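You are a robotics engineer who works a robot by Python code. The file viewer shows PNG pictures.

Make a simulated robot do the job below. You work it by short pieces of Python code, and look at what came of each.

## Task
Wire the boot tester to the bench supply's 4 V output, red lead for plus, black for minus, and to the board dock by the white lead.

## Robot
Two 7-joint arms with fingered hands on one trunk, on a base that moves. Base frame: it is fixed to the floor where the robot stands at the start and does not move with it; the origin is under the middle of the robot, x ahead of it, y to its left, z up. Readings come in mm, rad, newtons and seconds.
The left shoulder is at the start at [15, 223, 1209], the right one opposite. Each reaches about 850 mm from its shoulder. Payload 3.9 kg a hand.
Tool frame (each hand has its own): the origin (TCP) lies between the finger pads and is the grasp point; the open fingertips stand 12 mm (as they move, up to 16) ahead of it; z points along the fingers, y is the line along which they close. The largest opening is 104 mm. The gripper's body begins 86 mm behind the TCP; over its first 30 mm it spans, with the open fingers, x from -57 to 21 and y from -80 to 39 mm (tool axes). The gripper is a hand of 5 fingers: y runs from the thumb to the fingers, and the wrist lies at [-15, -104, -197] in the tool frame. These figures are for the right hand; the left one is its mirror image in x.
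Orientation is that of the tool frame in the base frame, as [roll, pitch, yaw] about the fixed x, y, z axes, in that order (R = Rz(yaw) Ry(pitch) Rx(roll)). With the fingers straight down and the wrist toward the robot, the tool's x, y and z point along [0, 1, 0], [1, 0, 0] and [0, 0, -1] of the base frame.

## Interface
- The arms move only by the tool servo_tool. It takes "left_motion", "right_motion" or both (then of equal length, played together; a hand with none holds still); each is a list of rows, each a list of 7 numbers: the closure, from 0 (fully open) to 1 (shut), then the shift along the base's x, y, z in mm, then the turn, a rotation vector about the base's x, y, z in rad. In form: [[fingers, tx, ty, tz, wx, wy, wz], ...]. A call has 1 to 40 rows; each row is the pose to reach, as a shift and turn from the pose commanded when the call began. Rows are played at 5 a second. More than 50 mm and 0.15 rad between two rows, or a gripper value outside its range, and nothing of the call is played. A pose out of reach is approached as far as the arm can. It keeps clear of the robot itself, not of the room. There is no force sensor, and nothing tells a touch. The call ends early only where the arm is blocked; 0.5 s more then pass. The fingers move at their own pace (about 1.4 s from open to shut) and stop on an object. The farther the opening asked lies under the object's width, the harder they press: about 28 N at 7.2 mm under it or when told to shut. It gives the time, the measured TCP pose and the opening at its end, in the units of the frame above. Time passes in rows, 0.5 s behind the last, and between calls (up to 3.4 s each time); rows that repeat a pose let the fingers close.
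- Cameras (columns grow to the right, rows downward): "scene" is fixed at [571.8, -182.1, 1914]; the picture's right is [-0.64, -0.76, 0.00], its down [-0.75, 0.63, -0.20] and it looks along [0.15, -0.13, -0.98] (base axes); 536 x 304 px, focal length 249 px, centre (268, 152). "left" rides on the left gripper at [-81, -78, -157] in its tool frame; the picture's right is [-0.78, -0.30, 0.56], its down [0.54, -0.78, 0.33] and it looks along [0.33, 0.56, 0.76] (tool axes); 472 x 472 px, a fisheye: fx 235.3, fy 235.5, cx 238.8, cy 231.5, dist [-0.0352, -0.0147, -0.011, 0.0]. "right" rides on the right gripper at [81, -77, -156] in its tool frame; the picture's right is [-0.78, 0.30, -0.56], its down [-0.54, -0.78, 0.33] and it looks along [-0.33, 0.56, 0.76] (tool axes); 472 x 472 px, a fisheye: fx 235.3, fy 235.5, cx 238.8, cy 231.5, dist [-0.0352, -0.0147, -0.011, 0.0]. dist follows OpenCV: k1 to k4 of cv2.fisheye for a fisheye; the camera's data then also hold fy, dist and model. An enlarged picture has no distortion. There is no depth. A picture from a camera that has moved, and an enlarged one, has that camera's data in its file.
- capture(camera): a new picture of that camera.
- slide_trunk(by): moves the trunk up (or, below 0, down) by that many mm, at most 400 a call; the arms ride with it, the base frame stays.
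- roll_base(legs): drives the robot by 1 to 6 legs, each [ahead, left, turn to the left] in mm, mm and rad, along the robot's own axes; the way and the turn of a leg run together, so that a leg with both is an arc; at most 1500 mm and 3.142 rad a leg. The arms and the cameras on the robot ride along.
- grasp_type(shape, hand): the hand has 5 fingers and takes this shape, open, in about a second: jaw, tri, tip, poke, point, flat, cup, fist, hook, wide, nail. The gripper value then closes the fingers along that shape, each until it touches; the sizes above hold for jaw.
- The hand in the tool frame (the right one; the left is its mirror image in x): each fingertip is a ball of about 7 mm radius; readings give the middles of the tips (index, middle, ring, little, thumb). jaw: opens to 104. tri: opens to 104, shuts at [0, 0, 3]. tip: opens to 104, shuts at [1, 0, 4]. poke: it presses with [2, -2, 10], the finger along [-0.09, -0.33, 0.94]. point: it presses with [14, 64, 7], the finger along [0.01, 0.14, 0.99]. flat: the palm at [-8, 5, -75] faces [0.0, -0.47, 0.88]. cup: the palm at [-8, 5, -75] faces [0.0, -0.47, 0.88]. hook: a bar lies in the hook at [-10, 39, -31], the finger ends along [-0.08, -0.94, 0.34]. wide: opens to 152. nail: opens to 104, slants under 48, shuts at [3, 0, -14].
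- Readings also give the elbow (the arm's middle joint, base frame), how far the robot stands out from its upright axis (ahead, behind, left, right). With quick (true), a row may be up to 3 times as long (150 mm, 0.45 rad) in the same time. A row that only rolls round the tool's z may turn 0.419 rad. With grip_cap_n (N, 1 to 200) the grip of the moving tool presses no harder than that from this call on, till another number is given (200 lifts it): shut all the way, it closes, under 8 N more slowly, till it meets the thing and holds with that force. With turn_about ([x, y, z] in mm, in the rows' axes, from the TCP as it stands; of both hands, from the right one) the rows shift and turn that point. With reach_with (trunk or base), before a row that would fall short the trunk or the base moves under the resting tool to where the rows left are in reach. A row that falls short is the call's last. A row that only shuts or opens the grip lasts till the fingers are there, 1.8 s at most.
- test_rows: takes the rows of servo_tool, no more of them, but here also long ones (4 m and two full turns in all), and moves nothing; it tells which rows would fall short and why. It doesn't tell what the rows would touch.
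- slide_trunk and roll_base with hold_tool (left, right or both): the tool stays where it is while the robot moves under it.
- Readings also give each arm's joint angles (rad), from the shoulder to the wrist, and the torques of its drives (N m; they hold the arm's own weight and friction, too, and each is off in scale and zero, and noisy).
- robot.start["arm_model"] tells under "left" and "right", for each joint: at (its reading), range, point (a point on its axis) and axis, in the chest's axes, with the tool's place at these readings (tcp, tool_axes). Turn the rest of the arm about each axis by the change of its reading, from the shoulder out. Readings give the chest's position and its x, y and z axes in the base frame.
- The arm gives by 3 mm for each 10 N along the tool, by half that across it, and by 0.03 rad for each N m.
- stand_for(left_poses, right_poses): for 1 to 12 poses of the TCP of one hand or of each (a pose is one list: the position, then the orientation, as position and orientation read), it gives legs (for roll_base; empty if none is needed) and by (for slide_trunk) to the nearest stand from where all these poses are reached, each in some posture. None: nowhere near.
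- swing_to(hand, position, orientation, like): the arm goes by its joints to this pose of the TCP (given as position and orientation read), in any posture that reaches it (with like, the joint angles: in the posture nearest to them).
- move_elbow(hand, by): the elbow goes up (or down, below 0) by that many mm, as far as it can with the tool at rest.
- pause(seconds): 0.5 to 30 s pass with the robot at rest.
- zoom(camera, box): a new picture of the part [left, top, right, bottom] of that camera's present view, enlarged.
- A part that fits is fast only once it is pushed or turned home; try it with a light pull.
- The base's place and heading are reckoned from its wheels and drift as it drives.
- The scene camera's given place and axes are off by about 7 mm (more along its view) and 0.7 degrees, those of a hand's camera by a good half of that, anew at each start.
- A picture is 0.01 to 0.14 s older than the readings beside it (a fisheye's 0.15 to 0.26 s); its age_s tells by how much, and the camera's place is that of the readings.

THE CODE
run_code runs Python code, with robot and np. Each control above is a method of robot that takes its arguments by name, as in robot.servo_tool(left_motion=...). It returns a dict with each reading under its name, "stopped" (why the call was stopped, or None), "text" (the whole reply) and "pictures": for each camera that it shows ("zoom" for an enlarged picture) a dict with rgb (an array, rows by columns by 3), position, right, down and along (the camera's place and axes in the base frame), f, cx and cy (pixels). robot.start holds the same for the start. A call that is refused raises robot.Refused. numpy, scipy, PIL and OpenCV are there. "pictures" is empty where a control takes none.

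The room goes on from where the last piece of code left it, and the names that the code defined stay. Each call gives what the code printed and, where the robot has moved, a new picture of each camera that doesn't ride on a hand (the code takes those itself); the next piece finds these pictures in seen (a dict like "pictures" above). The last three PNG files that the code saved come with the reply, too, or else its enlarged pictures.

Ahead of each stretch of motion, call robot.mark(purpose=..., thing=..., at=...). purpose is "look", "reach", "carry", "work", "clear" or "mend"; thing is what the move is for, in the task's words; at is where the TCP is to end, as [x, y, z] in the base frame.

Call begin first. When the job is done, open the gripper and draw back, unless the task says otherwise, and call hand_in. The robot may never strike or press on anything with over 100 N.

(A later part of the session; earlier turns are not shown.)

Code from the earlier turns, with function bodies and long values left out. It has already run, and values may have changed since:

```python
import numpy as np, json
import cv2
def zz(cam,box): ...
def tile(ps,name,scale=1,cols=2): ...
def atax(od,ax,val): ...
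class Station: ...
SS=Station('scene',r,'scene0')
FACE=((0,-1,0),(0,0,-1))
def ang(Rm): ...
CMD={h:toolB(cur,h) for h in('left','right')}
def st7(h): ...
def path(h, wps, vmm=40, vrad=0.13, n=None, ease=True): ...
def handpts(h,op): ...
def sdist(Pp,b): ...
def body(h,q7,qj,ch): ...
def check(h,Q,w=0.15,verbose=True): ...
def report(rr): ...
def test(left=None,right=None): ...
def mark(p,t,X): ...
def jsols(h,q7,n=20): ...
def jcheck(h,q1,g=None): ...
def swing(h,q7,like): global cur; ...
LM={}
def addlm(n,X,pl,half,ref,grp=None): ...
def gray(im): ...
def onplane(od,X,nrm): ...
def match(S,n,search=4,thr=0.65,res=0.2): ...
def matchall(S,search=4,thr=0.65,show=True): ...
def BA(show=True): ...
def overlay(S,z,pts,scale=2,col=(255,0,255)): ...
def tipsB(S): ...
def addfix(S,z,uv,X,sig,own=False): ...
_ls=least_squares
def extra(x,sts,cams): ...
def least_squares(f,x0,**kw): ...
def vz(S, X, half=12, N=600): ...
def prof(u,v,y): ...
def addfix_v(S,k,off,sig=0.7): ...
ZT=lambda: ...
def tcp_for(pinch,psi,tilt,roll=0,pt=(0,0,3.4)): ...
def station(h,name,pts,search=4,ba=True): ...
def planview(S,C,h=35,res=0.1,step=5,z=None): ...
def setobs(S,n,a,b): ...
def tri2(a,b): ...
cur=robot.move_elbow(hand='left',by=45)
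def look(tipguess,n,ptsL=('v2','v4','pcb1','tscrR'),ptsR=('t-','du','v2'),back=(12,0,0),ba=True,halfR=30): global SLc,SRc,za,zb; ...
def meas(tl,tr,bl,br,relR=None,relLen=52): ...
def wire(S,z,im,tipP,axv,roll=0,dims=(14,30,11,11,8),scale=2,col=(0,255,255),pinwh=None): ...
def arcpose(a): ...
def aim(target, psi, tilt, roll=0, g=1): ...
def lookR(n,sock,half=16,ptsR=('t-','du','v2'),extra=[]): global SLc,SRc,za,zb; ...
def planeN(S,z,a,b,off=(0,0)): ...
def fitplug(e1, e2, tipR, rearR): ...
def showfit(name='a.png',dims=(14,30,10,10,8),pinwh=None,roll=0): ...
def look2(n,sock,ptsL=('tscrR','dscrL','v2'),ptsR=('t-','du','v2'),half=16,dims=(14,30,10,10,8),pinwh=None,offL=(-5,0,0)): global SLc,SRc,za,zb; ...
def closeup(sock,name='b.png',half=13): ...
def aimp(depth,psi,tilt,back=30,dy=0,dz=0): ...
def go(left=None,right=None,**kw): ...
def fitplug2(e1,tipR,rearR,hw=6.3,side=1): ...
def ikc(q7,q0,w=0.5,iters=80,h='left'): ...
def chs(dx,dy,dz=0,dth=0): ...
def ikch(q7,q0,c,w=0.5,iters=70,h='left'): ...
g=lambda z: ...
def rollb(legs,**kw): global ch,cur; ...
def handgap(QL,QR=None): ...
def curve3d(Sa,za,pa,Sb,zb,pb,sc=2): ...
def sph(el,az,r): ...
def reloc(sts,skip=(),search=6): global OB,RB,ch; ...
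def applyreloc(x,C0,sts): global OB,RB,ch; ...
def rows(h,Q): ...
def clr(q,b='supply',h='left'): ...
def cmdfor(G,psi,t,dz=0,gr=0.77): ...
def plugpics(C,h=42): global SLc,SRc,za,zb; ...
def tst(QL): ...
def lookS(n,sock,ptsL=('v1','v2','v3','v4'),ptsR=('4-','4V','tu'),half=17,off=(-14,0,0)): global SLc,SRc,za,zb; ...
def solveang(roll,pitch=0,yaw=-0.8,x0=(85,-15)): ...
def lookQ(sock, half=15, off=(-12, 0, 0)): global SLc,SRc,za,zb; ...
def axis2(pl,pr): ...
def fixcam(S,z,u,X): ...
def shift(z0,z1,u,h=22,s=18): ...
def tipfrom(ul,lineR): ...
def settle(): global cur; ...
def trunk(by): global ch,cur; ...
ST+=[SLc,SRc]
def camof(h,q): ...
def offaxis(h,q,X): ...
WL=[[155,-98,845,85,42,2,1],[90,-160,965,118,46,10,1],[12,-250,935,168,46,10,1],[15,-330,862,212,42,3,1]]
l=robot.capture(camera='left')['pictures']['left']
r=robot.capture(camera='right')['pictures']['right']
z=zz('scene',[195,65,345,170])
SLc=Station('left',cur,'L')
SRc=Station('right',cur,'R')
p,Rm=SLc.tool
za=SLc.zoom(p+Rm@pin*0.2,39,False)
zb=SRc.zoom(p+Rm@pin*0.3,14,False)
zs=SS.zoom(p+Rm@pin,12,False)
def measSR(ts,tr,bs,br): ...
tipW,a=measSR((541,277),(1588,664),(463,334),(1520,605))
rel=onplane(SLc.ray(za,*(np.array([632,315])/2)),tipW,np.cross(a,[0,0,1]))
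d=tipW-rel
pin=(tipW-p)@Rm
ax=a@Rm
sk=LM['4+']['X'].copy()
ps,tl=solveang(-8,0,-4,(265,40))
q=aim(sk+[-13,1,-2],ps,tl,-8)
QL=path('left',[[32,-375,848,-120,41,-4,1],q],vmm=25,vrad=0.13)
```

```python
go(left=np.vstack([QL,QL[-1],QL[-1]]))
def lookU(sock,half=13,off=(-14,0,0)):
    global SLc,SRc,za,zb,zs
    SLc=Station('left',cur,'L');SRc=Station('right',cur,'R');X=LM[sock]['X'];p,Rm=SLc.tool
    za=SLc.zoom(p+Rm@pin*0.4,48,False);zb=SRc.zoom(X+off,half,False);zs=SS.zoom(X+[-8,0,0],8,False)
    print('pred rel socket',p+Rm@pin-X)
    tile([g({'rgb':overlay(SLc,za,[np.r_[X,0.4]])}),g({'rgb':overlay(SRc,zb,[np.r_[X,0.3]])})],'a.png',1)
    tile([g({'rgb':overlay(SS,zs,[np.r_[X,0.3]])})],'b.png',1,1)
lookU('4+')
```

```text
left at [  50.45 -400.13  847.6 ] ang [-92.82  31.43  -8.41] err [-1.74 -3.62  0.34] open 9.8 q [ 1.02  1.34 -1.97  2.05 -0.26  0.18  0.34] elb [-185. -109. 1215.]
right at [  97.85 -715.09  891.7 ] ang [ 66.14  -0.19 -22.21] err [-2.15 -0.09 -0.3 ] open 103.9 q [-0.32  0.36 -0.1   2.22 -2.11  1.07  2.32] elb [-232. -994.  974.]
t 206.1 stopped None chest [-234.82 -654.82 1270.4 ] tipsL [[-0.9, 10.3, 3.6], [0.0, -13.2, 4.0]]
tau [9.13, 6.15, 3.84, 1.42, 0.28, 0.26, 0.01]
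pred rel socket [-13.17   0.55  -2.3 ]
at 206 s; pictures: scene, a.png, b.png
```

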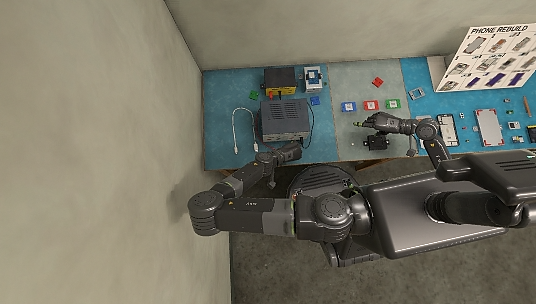

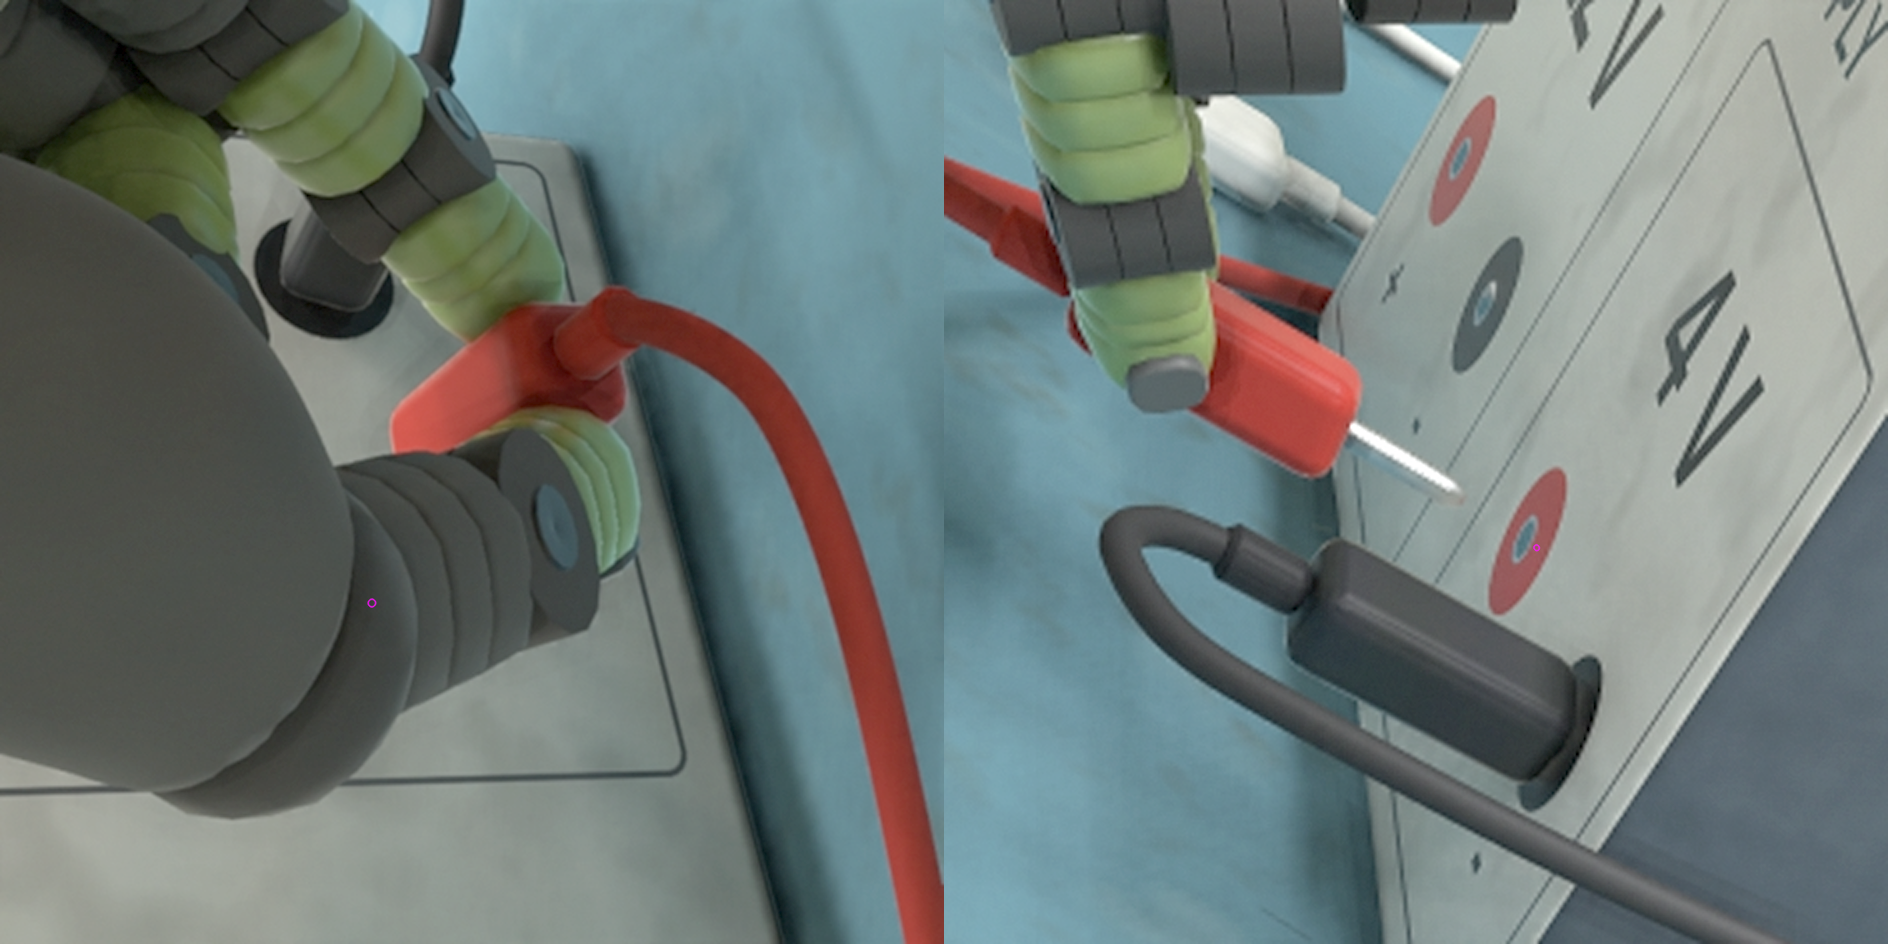

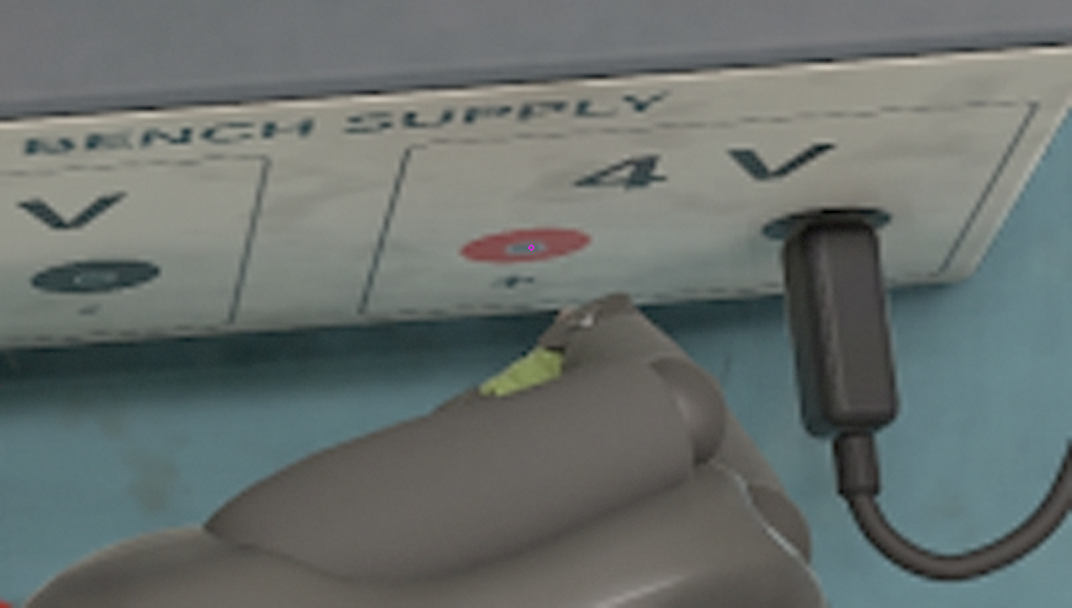

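```python
SLc.name='L43';SRc.name='R43'
SLc.cover([LM[n]['X'] for n in('12-','12+','12V')]);SRc.cover([LM[n]['X'] for n in('4+','4V','12V','tu','v2')])
for S in(SLc,SRc):
    matchall(S,3,0.8,True);S.obs.pop('4-',None);ST.append(S)
BA(2)
za=SLc.zoom(SLc.tool[0]+SLc.tool[1]@pin*0.15,24,False);zb=SRc.zoom(sk+[-28,0,0],14,False)
tile([overlay(SLc,za,[]),overlay(SRc,zb,[np.r_[LM['4+']['X'],0.3]])],'a.png',1);tile([g(SLc.base)],'b.png',2,1)
```

```text
L43 [('tscrL', 'x', 0.46), ('dscrL', 'x', 0.08), ('scA', 'x', 0.17), ('scC', 'x', 0.34), ('scE', 'x', 0.26), ('green', 'x', 0.18), ('t+', 'x', 0.08), ('t-', 'x', 0.08), ('12+', 'x', 0.74), ('12-', -0.5, 1.2, 0.91), ('12V', -0.2, 0.8, 0.87), ('tscrR', 'x', 0.21)]
R43 [('v1', -2.8, -0.3, 0.89), ('v2', -0.8, -0.0, 0.94), ('v4', -1.2, 0.3, 0.94), ('tscrL', 'x', 0.52), ('scA', 'x', 0.04), ('scC', 'x', 0.4), ('scD', 'x', 0.04), ('scE', 'x', 0.1), ('green', 'x', 0.17), ('pcb1', 'x', 0.14), ('t+', 'x', 0.19), ('t-', 'x', 0.11), ('tu', -0.8, 0.2, 0.96), ('tB', 'x', 0.14), ('tR', -1.0, 0.2, 0.84), ('du', 'x', 0.2), ('dB', 'x', 0.1), ('12+', 'x', 0.84), ('12-', 'x', 0.83), ('4+', 'x', 0.85), ('4-', 'x', 0.75), ('4V', 'x', 0.98), ('12V', 'x', 0.87), ('tscrR', 'x', 0.26), ('cFL', 'x', 0.48), ('cFR', 'x', 0.34), ('cBL', -0.8, 0.1, 0.88), ('cBR', 'x', -0.04)]
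cost 280.1
left [-0.08  1.39 -8.15  5.34 -0.02 -1.2 ]
right [ -0.95   1.24 -11.53  -4.22  -3.92   1.68]
scene [-6.18 -0.64 -1.94  3.68  3.08 19.66]
L43 [-0.55  0.04 -0.01 -0.04 -0.54  0.29] {} 2
R43 [ 0.22  0.15  0.43 -0.59  0.36 -0.02] {'v1': 0.3} 6
{'t+': [329.1, -325.8, 841.6], 't-': [328.4, -367.7, 841.7], 'tu': [327.4, -414.5, 841.7], 'du': [325.4, -527.7, 842.0], '4+': [101.6, -401.7, 842.0], '4-': [101.1, -443.4, 842.0], 'v1': [232.4, -302.8, 924.8], 'v2': [231.1, -442.7, 924.9], 'scA': [406.2, -217.1, 800.5], 'chip': [368.6, -596.3, 800.6], 'tscrL': [379.6, -289.8, 806.2]}
at 213 s; pictures: a.png, b.png
```

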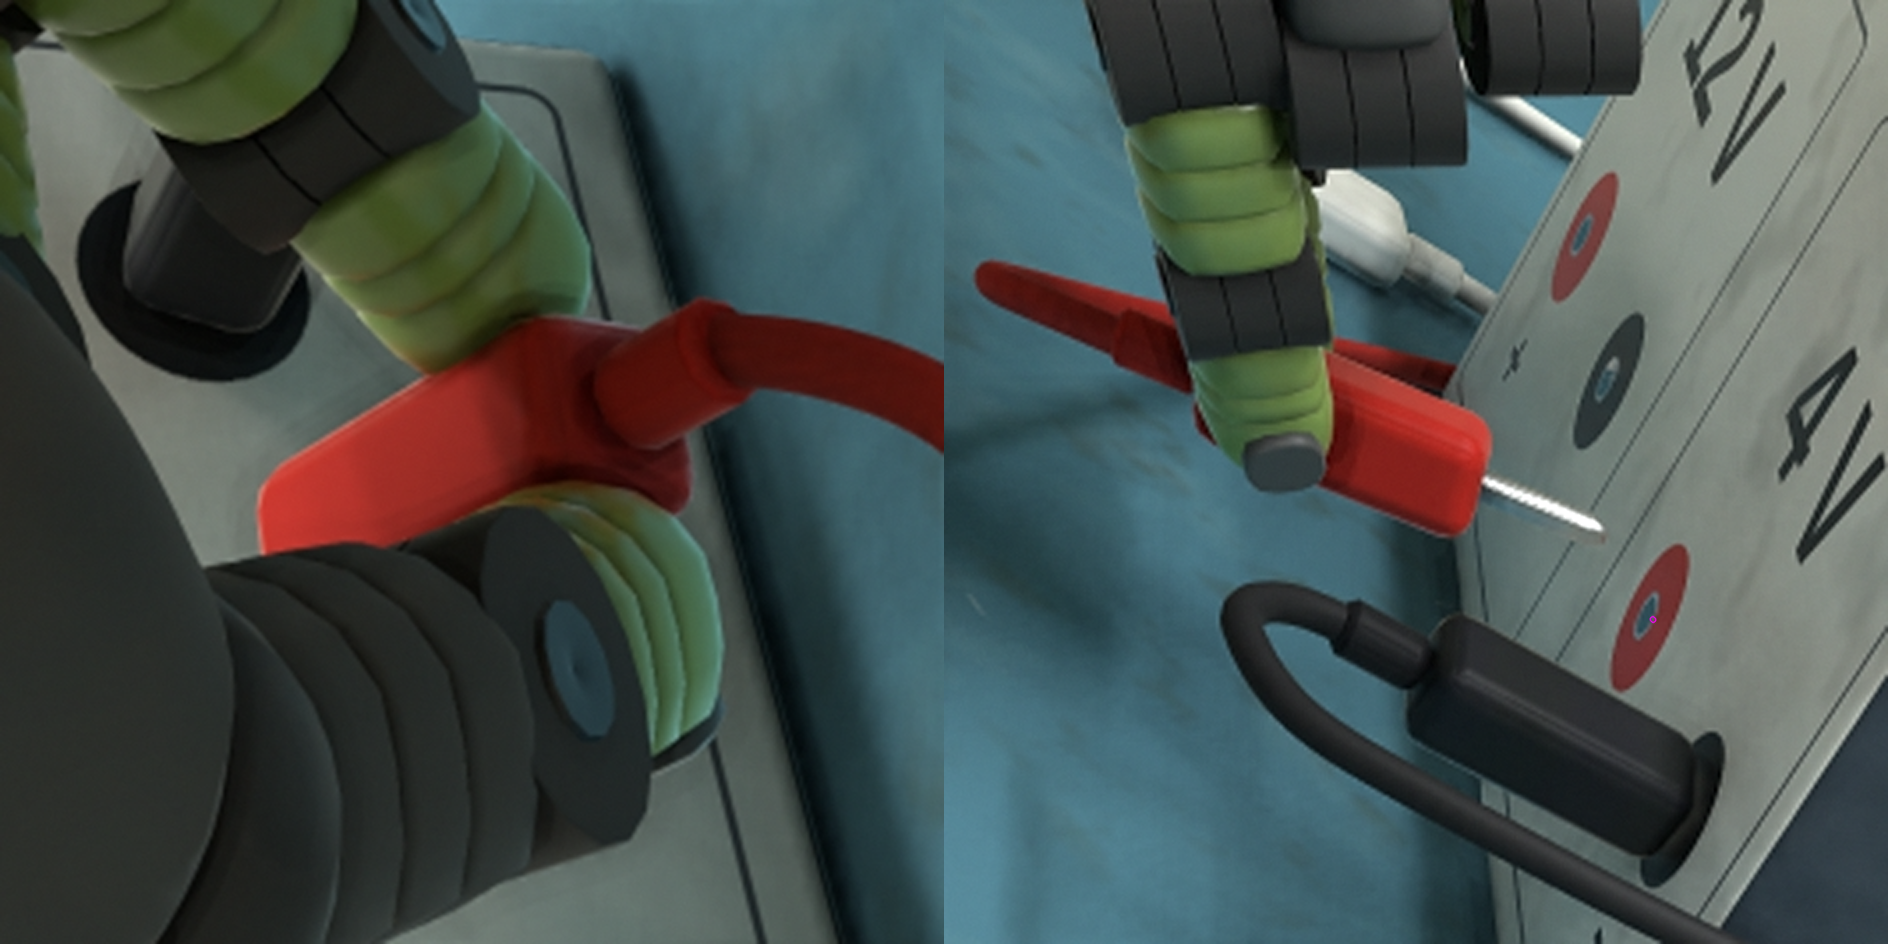

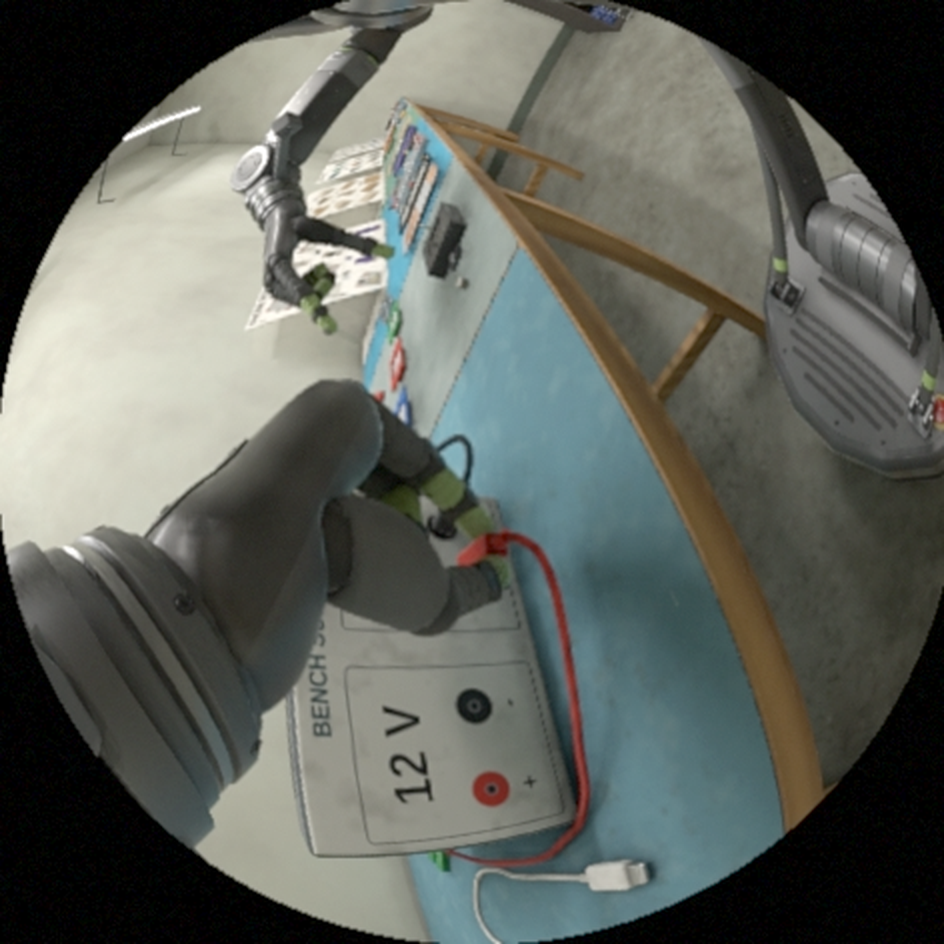

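```python
def frameof(a,roll):
    a=a/np.linalg.norm(a);l=np.cross([0,0,1],a);l/=np.linalg.norm(l);u=np.cross(a,l);c,s=np.cos(roll),np.sin(roll);return np.array([a,c*l+s*u,-s*l+c*u])
def dirof(y,p): return np.array([np.cos(p)*np.cos(y),np.cos(p)*np.sin(y),np.sin(p)])
def raybox(o,d,lo_,hi_):
    c=(lo_+hi_)/2;h=(hi_-lo_)/2;t0=(c-o)@d;t=t0+np.linspace(-22,22,177);Pq=np.abs(o+t[:,None]*d-c)-h
    return (np.linalg.norm(np.maximum(Pq,0),axis=1)+np.minimum(Pq.max(1),0)).min()
def pray(u):
    S,z,o=(SLc,za,0) if u[0]<944 else (SRc,zb,944);r=S.ray(z,(u[0]-o)/2,u[1]/2);return r[0],r[1]/np.linalg.norm(r[1])
def fitbox(sil,pts,tip0,yaw0,pit0,roll0,shape,sig=(0.4,0.4,0.3,0.3,0.3),cyl=(),extra_=None):
    # sil: outline pixels of the body; pts: (pixel, distance behind tip or None) on the axis; shape: s0,s1,half w,half h,r
    rs=[pray(u) for u in sil];rp=[(pray(u),s) for u,s in pts];rc=[(pray(u),r) for u,r in cyl]
    def f(x):
        F=frameof(dirof(x[3],x[4]),x[5]);s0,s1,w,h,r=x[6:11];e=[]
        for o,d in rs:e.append((raybox(F@(o-x[:3]),F@d,np.array([-s1+r,-w+r,-h+r]),np.array([-s0-r,w-r,h-r]))-r)/0.15)
        for (o,d),s in rp:
            if s is None:n=np.cross(d,F[0]);e.append((x[:3]-o)@n/np.linalg.norm(n)/0.25)
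            else:e+=list(np.cross(x[:3]-s*F[0]-o,d)/0.4)
        for (o,d),r_ in rc:n=np.cross(d,F[0]);e.append((abs((x[:3]-o)@n/np.linalg.norm(n))-r_)/0.25)
        if extra_:e+=list(extra_(x,F))
        return np.r_[e,(x[6:11]-shape)/sig]
    so=_ls(f,np.r_[tip0,np.radians([yaw0,pit0,roll0]),shape],diff_step=None,x_scale=[1,1,1,.03,.03,.1,1,1,1,1,1],loss='soft_l1',f_scale=2,max_nfev=40);x=so.x
    C=np.linalg.inv(so.jac.T@so.jac+1e-6*np.eye(11))
    print('tip',x[:3],'rel',x[:3]-sk,'+-',np.sqrt(np.diag(C))[:3],'ypr',np.degrees(x[3:6]).round(1),'shape',x[6:],'cost',round(so.cost,1));return x
sk=LM['4+']['X'].copy();fixcam(SRc,zb,(1646-944,616),sk)
sil=[(500,335),(440,369),(380,403),(320,437),(285,458),(266,478),(258,505),(261,540),(535,319),(570,316),(610,322),(690,450),(692,480),(688,500),(672,512),(1340,358),(1400,381),(1460,404),(1484,418),(1491,440),(1486,470),(1478,505),(1466,530),(1447,537),(1400,518),(1330,487)]
x=fitbox(sil,[((1606,534),0),((1487,488),None),((722,352),51),((1121,335),51)],sk+[-9,0,3],0,12,0,np.array([13,42.5,5,5,1.8]),cyl=[((640,336),2.75),((690,304),2.75),((680,437),2.75),((740,403),2.75)])
p,Rm=SLc.tool;tipW=x[:3];a=dirof(x[3],x[4]);pin=(tipW-p)@Rm;ax=a@Rm;print(pin,ax,pin-36*ax)
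showfit(dims=(13,29.5,10,10,8),roll=np.degrees(x[5]))
za2=SLc.zoom(SLc.tool[0]+SLc.tool[1]@np.array([28.48,-1.69,26.05])*0.15,24,False)
```

```text
tip [  89.62 -408.48  850.68] rel [-11.97  -6.75   8.66] +- [0.25 0.24 0.18] ypr [-12.2  13.9   7.4] shape [12.77 43.74  5.38  5.35  1.87] cost 31.7
[34.84  6.79 18.82] [0.93 0.19 0.32] [ 1.38 -0.09  7.45]
at 217 s; pictures: a.png
```

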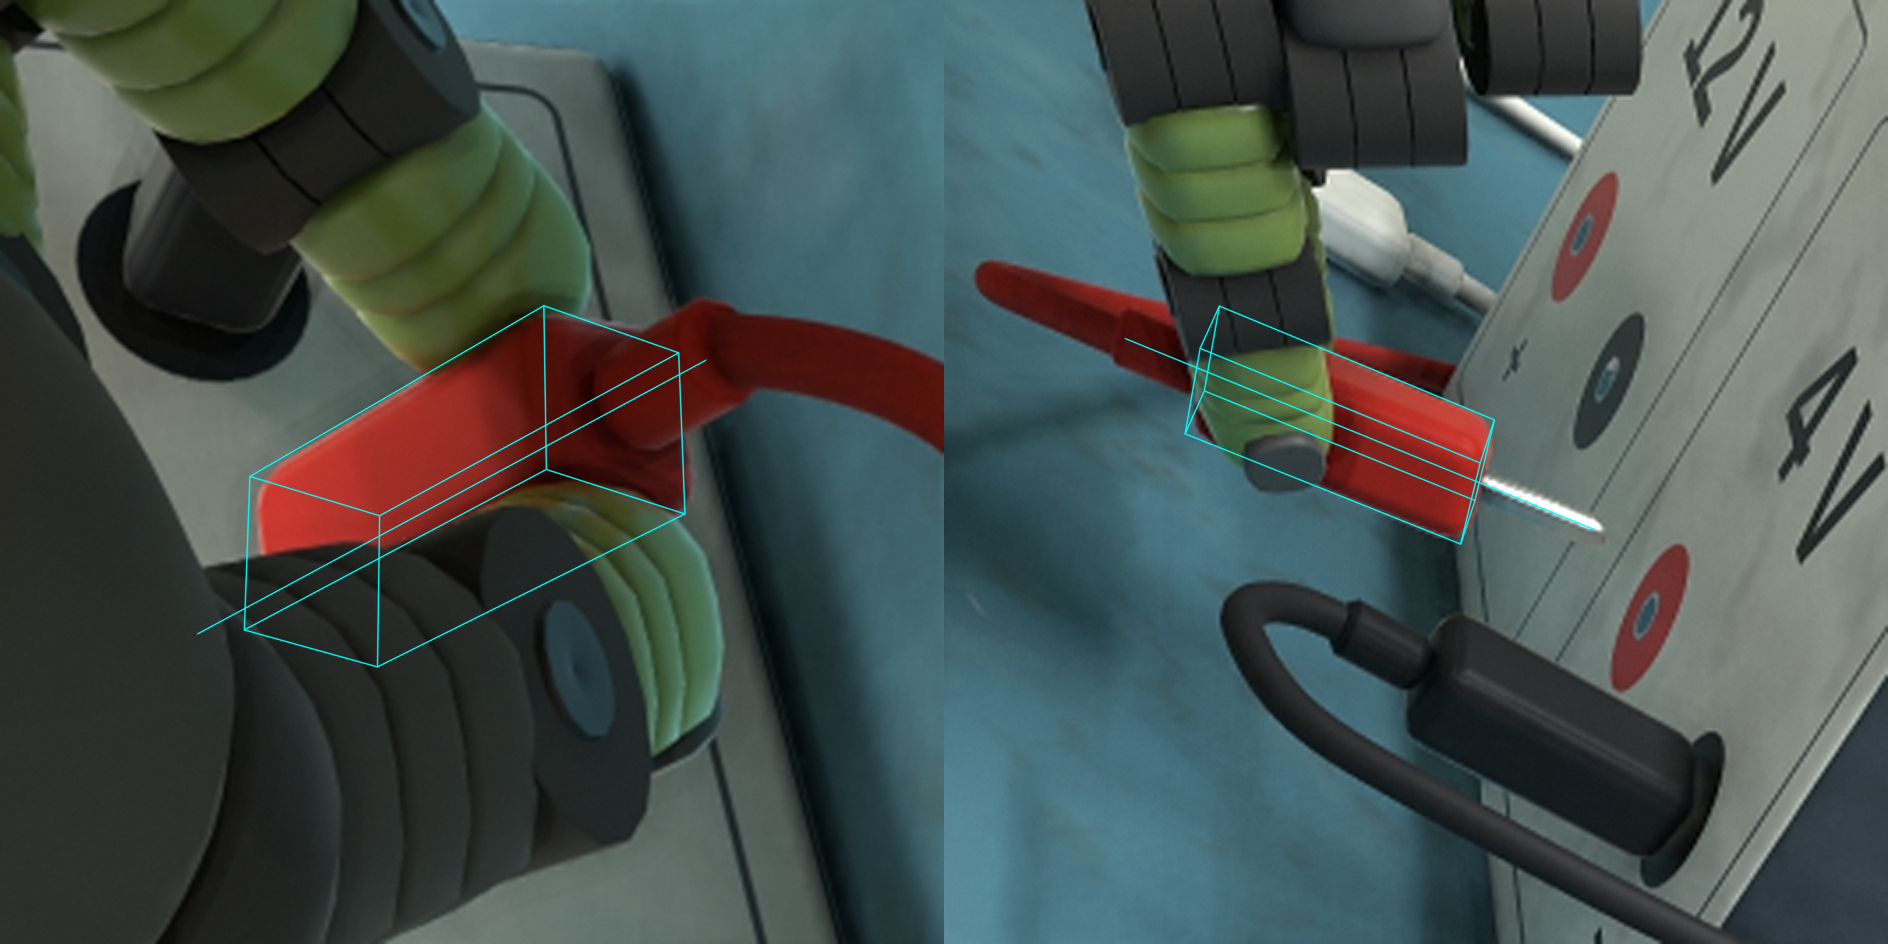

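```python
SHP=x[6:11].copy();plugroll=x[5]
def raysof(S,z,uv):
    t,M=S.pose();c=np.stack([(uv[:,0]-z['cx'])/z['f'],(uv[:,1]-z['cy'])/z['f'],np.ones(len(uv))],1)
    o0,d0=S.ray(z,z['cx'],z['cy']);ex=S.ray(z,z['cx']+z['f'],z['cy'])[1];ey=S.ray(z,z['cx'],z['cy']+z['f'])[1]
    d0=d0/np.linalg.norm(d0);ex=ex/(ex@d0)-d0;ey=ey/(ey@d0)-d0;d=c[:,:1]*ex+c[:,1:2]*ey+d0
    return np.tile(o0,(len(uv),1)),d/np.linalg.norm(d,axis=1)[:,None]
def silres(O,D,tip,F,shp):
    s0,s1,w,h,r=shp;o=(O-tip)@F.T-[-(s0+s1)/2,0,0];d=D@F.T;hh=np.array([(s1-s0)/2-r,w-r,h-r])
    def sd(t):
        q=np.abs(o+t[:,None]*d)-hh;return np.linalg.norm(np.maximum(q,0),axis=1)+np.minimum(q.max(1),0)
    a=-(o*d).sum(1)-30;b=a+60
    for k in range(22):
        m1=b-0.618*(b-a);m2=a+0.618*(b-a);s=sd(m1)<sd(m2);b=np.where(s,m2,b);a=np.where(s,a,m1)
    return sd((a+b)/2)-r
def rededges(z,step=3):
    im=cv2.GaussianBlur(np.asarray(z['rgb']).astype(np.float32),(0,0),0.8);R,G,B=im[...,0],im[...,1],im[...,2]
    rd=(R-np.maximum(G,B))/(R+12);m=(rd>0.33).astype(np.uint8);cs,_=cv2.findContours(m,cv2.RETR_LIST,cv2.CHAIN_APPROX_NONE);P=np.vstack([c[::step,0] for c in cs if len(c)>60]).astype(np.float32)
    sm=cv2.GaussianBlur(m.astype(np.float32),(0,0),2);gx=cv2.Sobel(sm,cv2.CV_32F,1,0);gy=cv2.Sobel(sm,cv2.CV_32F,0,1);i=P.astype(int)
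    n=-np.stack([gx[i[:,1],i[:,0]],gy[i[:,1],i[:,0]]],1);n/=np.linalg.norm(n,axis=1)[:,None]+1e-9
    o=np.clip((P+5*n).round().astype(int),0,471);c=im[o[:,1],o[:,0]]
    ok=(c[:,2]>0.86*c[:,1])&(c[:,1]>c[:,0]*0.97)&(c.max(1)>70)&(P.min(1)>3)&(P.max(1)<468)
    return (P+0.5+0.9*n)[ok]
def autofit(show=True):
    global pin,ax,tipW,plugroll,za,zb
    p,Rm=SLc.tool;t0=p+Rm@pin;a0=Rm@ax;piv=t0-36*a0
    za=SLc.zoom(p+Rm@np.array([8.,0,7]),27,False);zb=SRc.zoom(sk+[-22,0,0],14,False)
    ua,ub=rededges(za),rededges(zb,2);Oa,Da=raysof(SLc,za,ua);Ob,Db=raysof(SRc,zb,ub);O=np.vstack([Oa,Ob]);D=np.vstack([Da,Db])
    def pose(v):a=dirof(v[3],v[4]);return v[:3]+36*a,frameof(a,v[5])
    v0=np.r_[piv,np.arctan2(a0[1],a0[0]),np.arcsin(a0[2]),plugroll];best=None
    for dp in np.radians(np.arange(-9,19,3)):
        for dy in np.radians([-6,-3,0,3,6]):
            v=v0+[0,0,0,dy,dp,0];sc=np.exp(-(silres(O,D,*pose(v),SHP)/0.7)**2).sum()
            if best is None or sc>best[0]:best=(sc,v)
    v=best[1]
    for gate in(1.5,0.8,0.5):
        k=np.abs(silres(O,D,*pose(v),SHP))<gate
        v=_ls(lambda v:np.r_[silres(O[k],D[k],*pose(v),SHP)/0.4,(v[:3]-piv)/0.8,(v[5]-plugroll)/0.15],v,x_scale=[1,1,1,.03,.03,.1],loss='soft_l1',max_nfev=8).x
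    tipW,F=pose(v);pin=(tipW-p)@Rm;ax=F[0]@Rm;plugroll=v[5]
    print('rel',tipW-sk,'ypr',np.degrees(v[3:]).round(1),'pivot moved',v[:3]-piv,'n',k[:len(ua)].sum(),k[len(ua):].sum())
    if show:
        ims=[]
        for S,z,u,kk in((SLc,za,ua,k[:len(ua)]),(SRc,zb,ub,k[len(ua):])):
            im=wire(S,z,overlay(S,z,[np.r_[sk,0.3]]),tipW,F[0],np.degrees(v[5]),dims=(SHP[0],SHP[1]-SHP[0],2*SHP[2],2*SHP[3],8))
            for q in u[kk]:cv2.circle(im,tuple((q*2).astype(int).tolist()),2,(255,255,0),-1)
            ims.append(im)
        tile(ims,'a.png',1)
import time;t_=time.time();autofit();print(time.time()-t_)
```

```text
rel [-12.79  -4.53  13.87] ypr [-8.9 21.1 14.8] pivot moved [0.16 0.06 0.9 ] n 59 82
9.729151964187622
at 220 s; pictures: a.png
```

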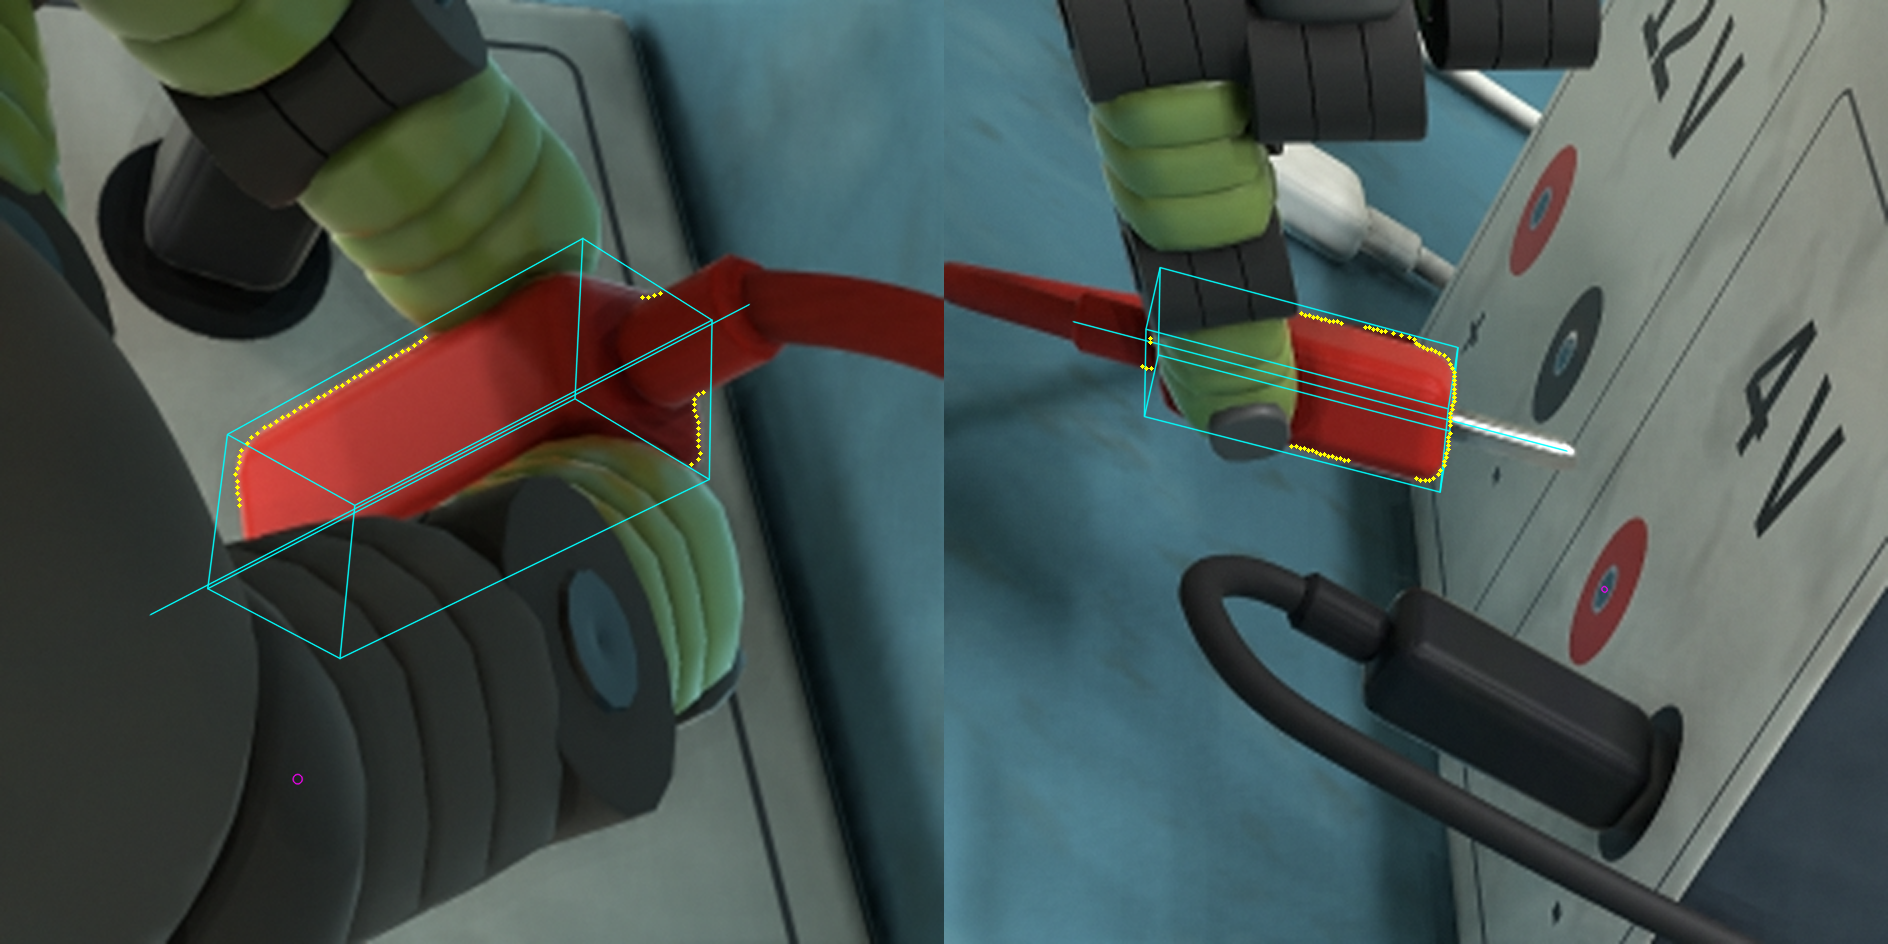

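```python
def creep(dp,dy):
    global tipW,pin,ax
    p,Rm=SLc.tool;a=Rm@ax;piv=tipW-36*a;a=dirof(np.arctan2(a[1],a[0])+np.radians(dy),np.arcsin(a[2])+np.radians(dp));tipW=piv+36*a;pin=(tipW-p)@Rm;ax=a@Rm
def restation(refL='12-',refR='4V'):
    global SLc,SRc
    nL,nR=SLc.n.copy(),SRc.n.copy();old=SRc;zo=old.zoom(LM[refR]['X'],14,False) if False else None
    SLc=Station('left',cur,'L');SRc=Station('right',cur,'R');SLc.n=nL;SRc.n=nR
    for S,n in((SLc,refL),(SRc,refR)):
        S.zoom(LM[n]['X'],30 if S is SLc else 16);r=match(S,n,6,0.7)
        if n in S.obs:
            z,u,_=S.obs[n];o,d=S.ray(z,*u);X=LM[n]['X'];m=(X-o)-d*((X-o)@d)/(d@d);S.t0=S.t0+m;print(n,'fix',m,r)
        else:print(n,'no match',r)
# tie the 4V text to the socket as seen by the right camera now
SRc.zoom(LM['4V']['X'],16);addlm('4Vb',atax(SRc.ray(SRc.tiles[-1],*SRc.px(SRc.tiles[-1],LM['4V']['X'])),0,LM['4V']['X'][0]),FACE,15,SRc,None)
creep(4.5,1.5);s7=st7('left')
q=aim(sk+[-4.5,0,-1.5],s7[3]+5,32,-13);print(q)
QL=path('left',[q],vmm=9,vrad=0.1,ease=False);check('left',QL)
go(left=np.vstack([QL,QL[-1],QL[-1],QL[-1]]))
restation('12-','4Vb');t_=time.time();autofit();print(time.time()-t_)
```

```text
[  61.25 -397.29  828.8   -88.01   32.    -13.      1.  ]
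left 3 rows ikerr 0.0 q [ 0.57  1.3  -1.52  1.95 -0.11  0.24  0.18] elbow [-204. -112. 1181.] {'table': (19, 'ttip', 2), 'supply': (14, 'lPIP', 2), 'lwall': (54, 'elbow', 0)}
left at [  58.83 -402.39  829.2 ] ang [-87.65  31.83 -13.31] err [-2.42 -5.1   0.4 ] open 9.9 q [ 0.63  1.3  -1.6   1.96  0.02  0.22  0.07] elb [-195. -113. 1187.]
right at [  97.83 -715.23  891.7 ] ang [ 66.14  -0.19 -22.21] err [-2.17 -0.23 -0.3 ] open 103.9 q [-0.32  0.36 -0.1   2.22 -2.11  1.07  2.32] elb [-232. -994.  974.]
t 224.8 stopped None chest [-234.92 -655.02 1270.4 ] tipsL [[-0.7, 10.8, 4.3], [0.6, -12.7, 2.2]]
tau [7.74, 8.88, 4.33, 1.58, 0.31, 0.38, -0.08]
12- fix [-0.42 -0.19 -1.3 ] ('12-', -0.3, -1.4, 0.9)
4Vb fix [ 0.87 -0.25  0.17] ('4Vb', -2.7, 1.0, 0.99)
rel [-3.6  -2.79 -3.98] ypr [-3.  22.5 10.7] pivot moved [ 0.65  0.45 -0.36] n 58 35
2.5728278160095215
at 225 s; pictures: scene, a.png
```

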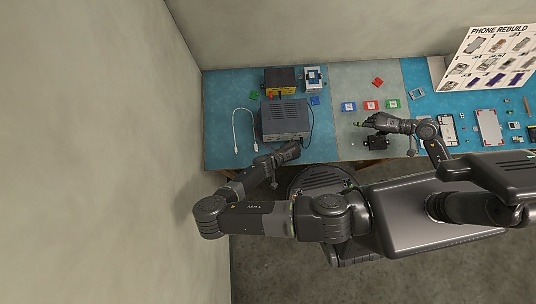

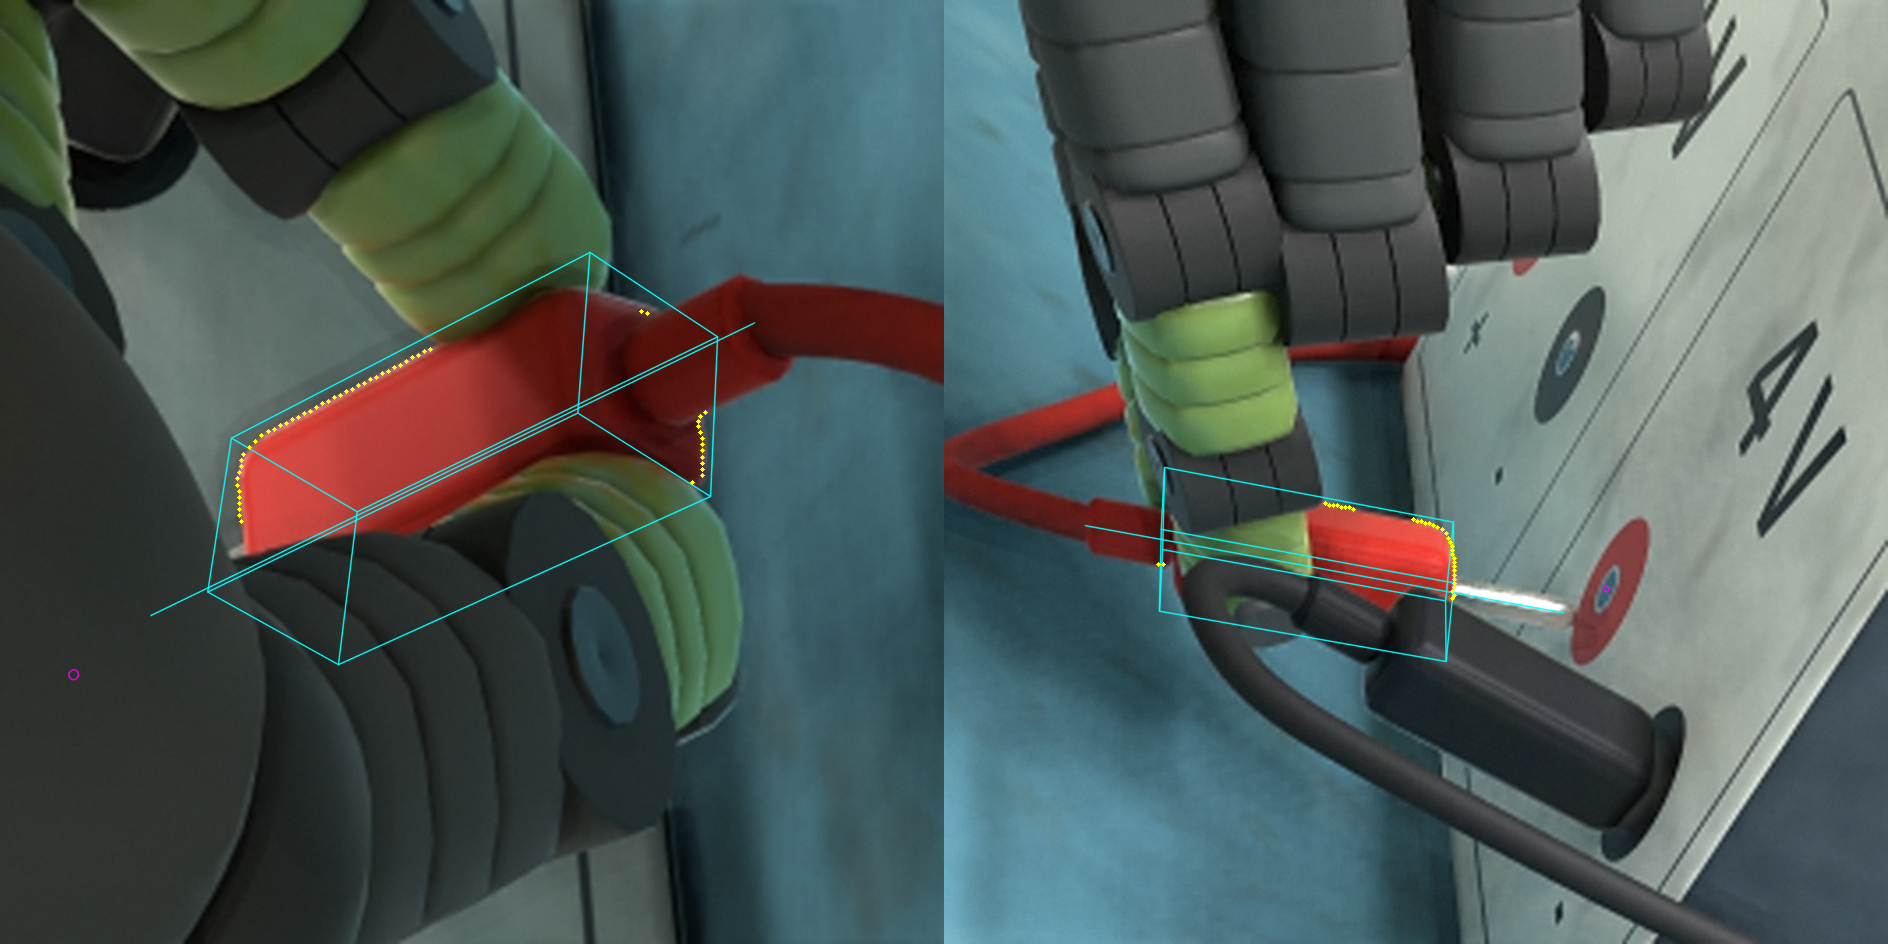

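```python
ua=rededges(za)*2;p,Rm=SLc.tool;F=frameof(Rm@ax,plugroll);O,D=raysof(SLc,za,ua/2);ua=ua[np.abs(silres(O,D,tipW,F,SHP))<0.5][::4]
ub=rededges(zb)*2;O,D=raysof(SRc,zb,ub/2);ub=ub[(np.abs(silres(O,D,tipW,F,SHP))<0.5)&(ub[:,0]>300)][::2]+[944,0]
a=Rm@ax;tauto=tipW.copy()
x=fitbox([tuple(u) for u in np.vstack([ua,ub])],[((1575,616),0),((1456,595),None),((1090,526),51),((765,325),51)],tipW,np.degrees(np.arctan2(a[1],a[0])),np.degrees(np.arcsin(a[2])),np.degrees(plugroll),SHP,sig=(0.6,0.6,0.2,0.2,0.2))
off=x[:3]-tauto;print('manual-auto',off)
autofit();d=tipW-tauto;print('creep',d)
if np.linalg.norm(off)<2 and np.linalg.norm(d)<3:
    tipW=tipW+off+0.5*d*(np.linalg.norm(d)>0.5);p,Rm=SLc.tool;pin=(tipW-p)@Rm;a=Rm@ax;s7=st7('left')
    QL=np.array([aim(sk-2.2*a+[0,0.3,0],*s7[3:6]),aim(sk-1.5*a+[0,0.3,0],*s7[3:6]),aim(sk+0.5*a,*s7[3:6]),aim(sk+2.6*a,*s7[3:6])]);QL=np.vstack([QL,QL[-1],QL[-1],QL[-1]])
    mark('work','red plug into the supply 4 V plus',QL[-1]+[12,0,12,0,0,0,0])
    go(left=QL);restation('12-','4Vb');autofit()
```

```text
tip [  98.2  -404.5   837.84] rel [-3.39 -2.76 -4.18] +- [0.28 0.25 0.24] ypr [-3.  22.5 16. ] shape [12.71 43.55  5.49  5.66  1.99] cost 16.4
manual-auto [ 0.21  0.03 -0.2 ]
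rel [-3.57 -3.29 -4.13] ypr [-4.6 22.   8.6] pivot moved [-0.03  0.41  0.16] n 64 37
creep [ 0.03 -0.5  -0.15]
left at [  62.77 -396.61  834.6 ] ang [-87.65  31.83 -13.31] err [-4.22 -2.64  0.43] open 9.9 q [ 0.68  1.31 -1.63  1.96 -0.01  0.24  0.11] elb [-198. -113. 1189.]
right at [  97.55 -715.19  891.8 ] ang [ 66.14  -0.19 -22.21] err [-2.45 -0.19 -0.2 ] open 103.9 q [-0.32  0.36 -0.1   2.22 -2.11  1.07  2.32] elb [-232. -994.  974.]
t 226.3 stopped None chest [-236.77 -654.03 1270.1 ] tipsL [[-0.7, 10.8, 4.3], [-1.2, -12.7, 2.1]]
tau [10.03, 8.96, 4.72, 0.89, 0.38, 0.27, -0.06]
12- fix [-0.27 -0.61 -0.43] ('12-', -0.7, -0.5, 0.9)
4Vb fix [ 0.89 -0.26  0.16] ('4Vb', -2.8, 1.0, 0.99)
rel [-0.89  2.76  4.2 ] ypr [-2.3 26.3  5.1] pivot moved [-0.46 -0.89  0.73] n 46 68
at 226 s; pictures: scene, a.png
```

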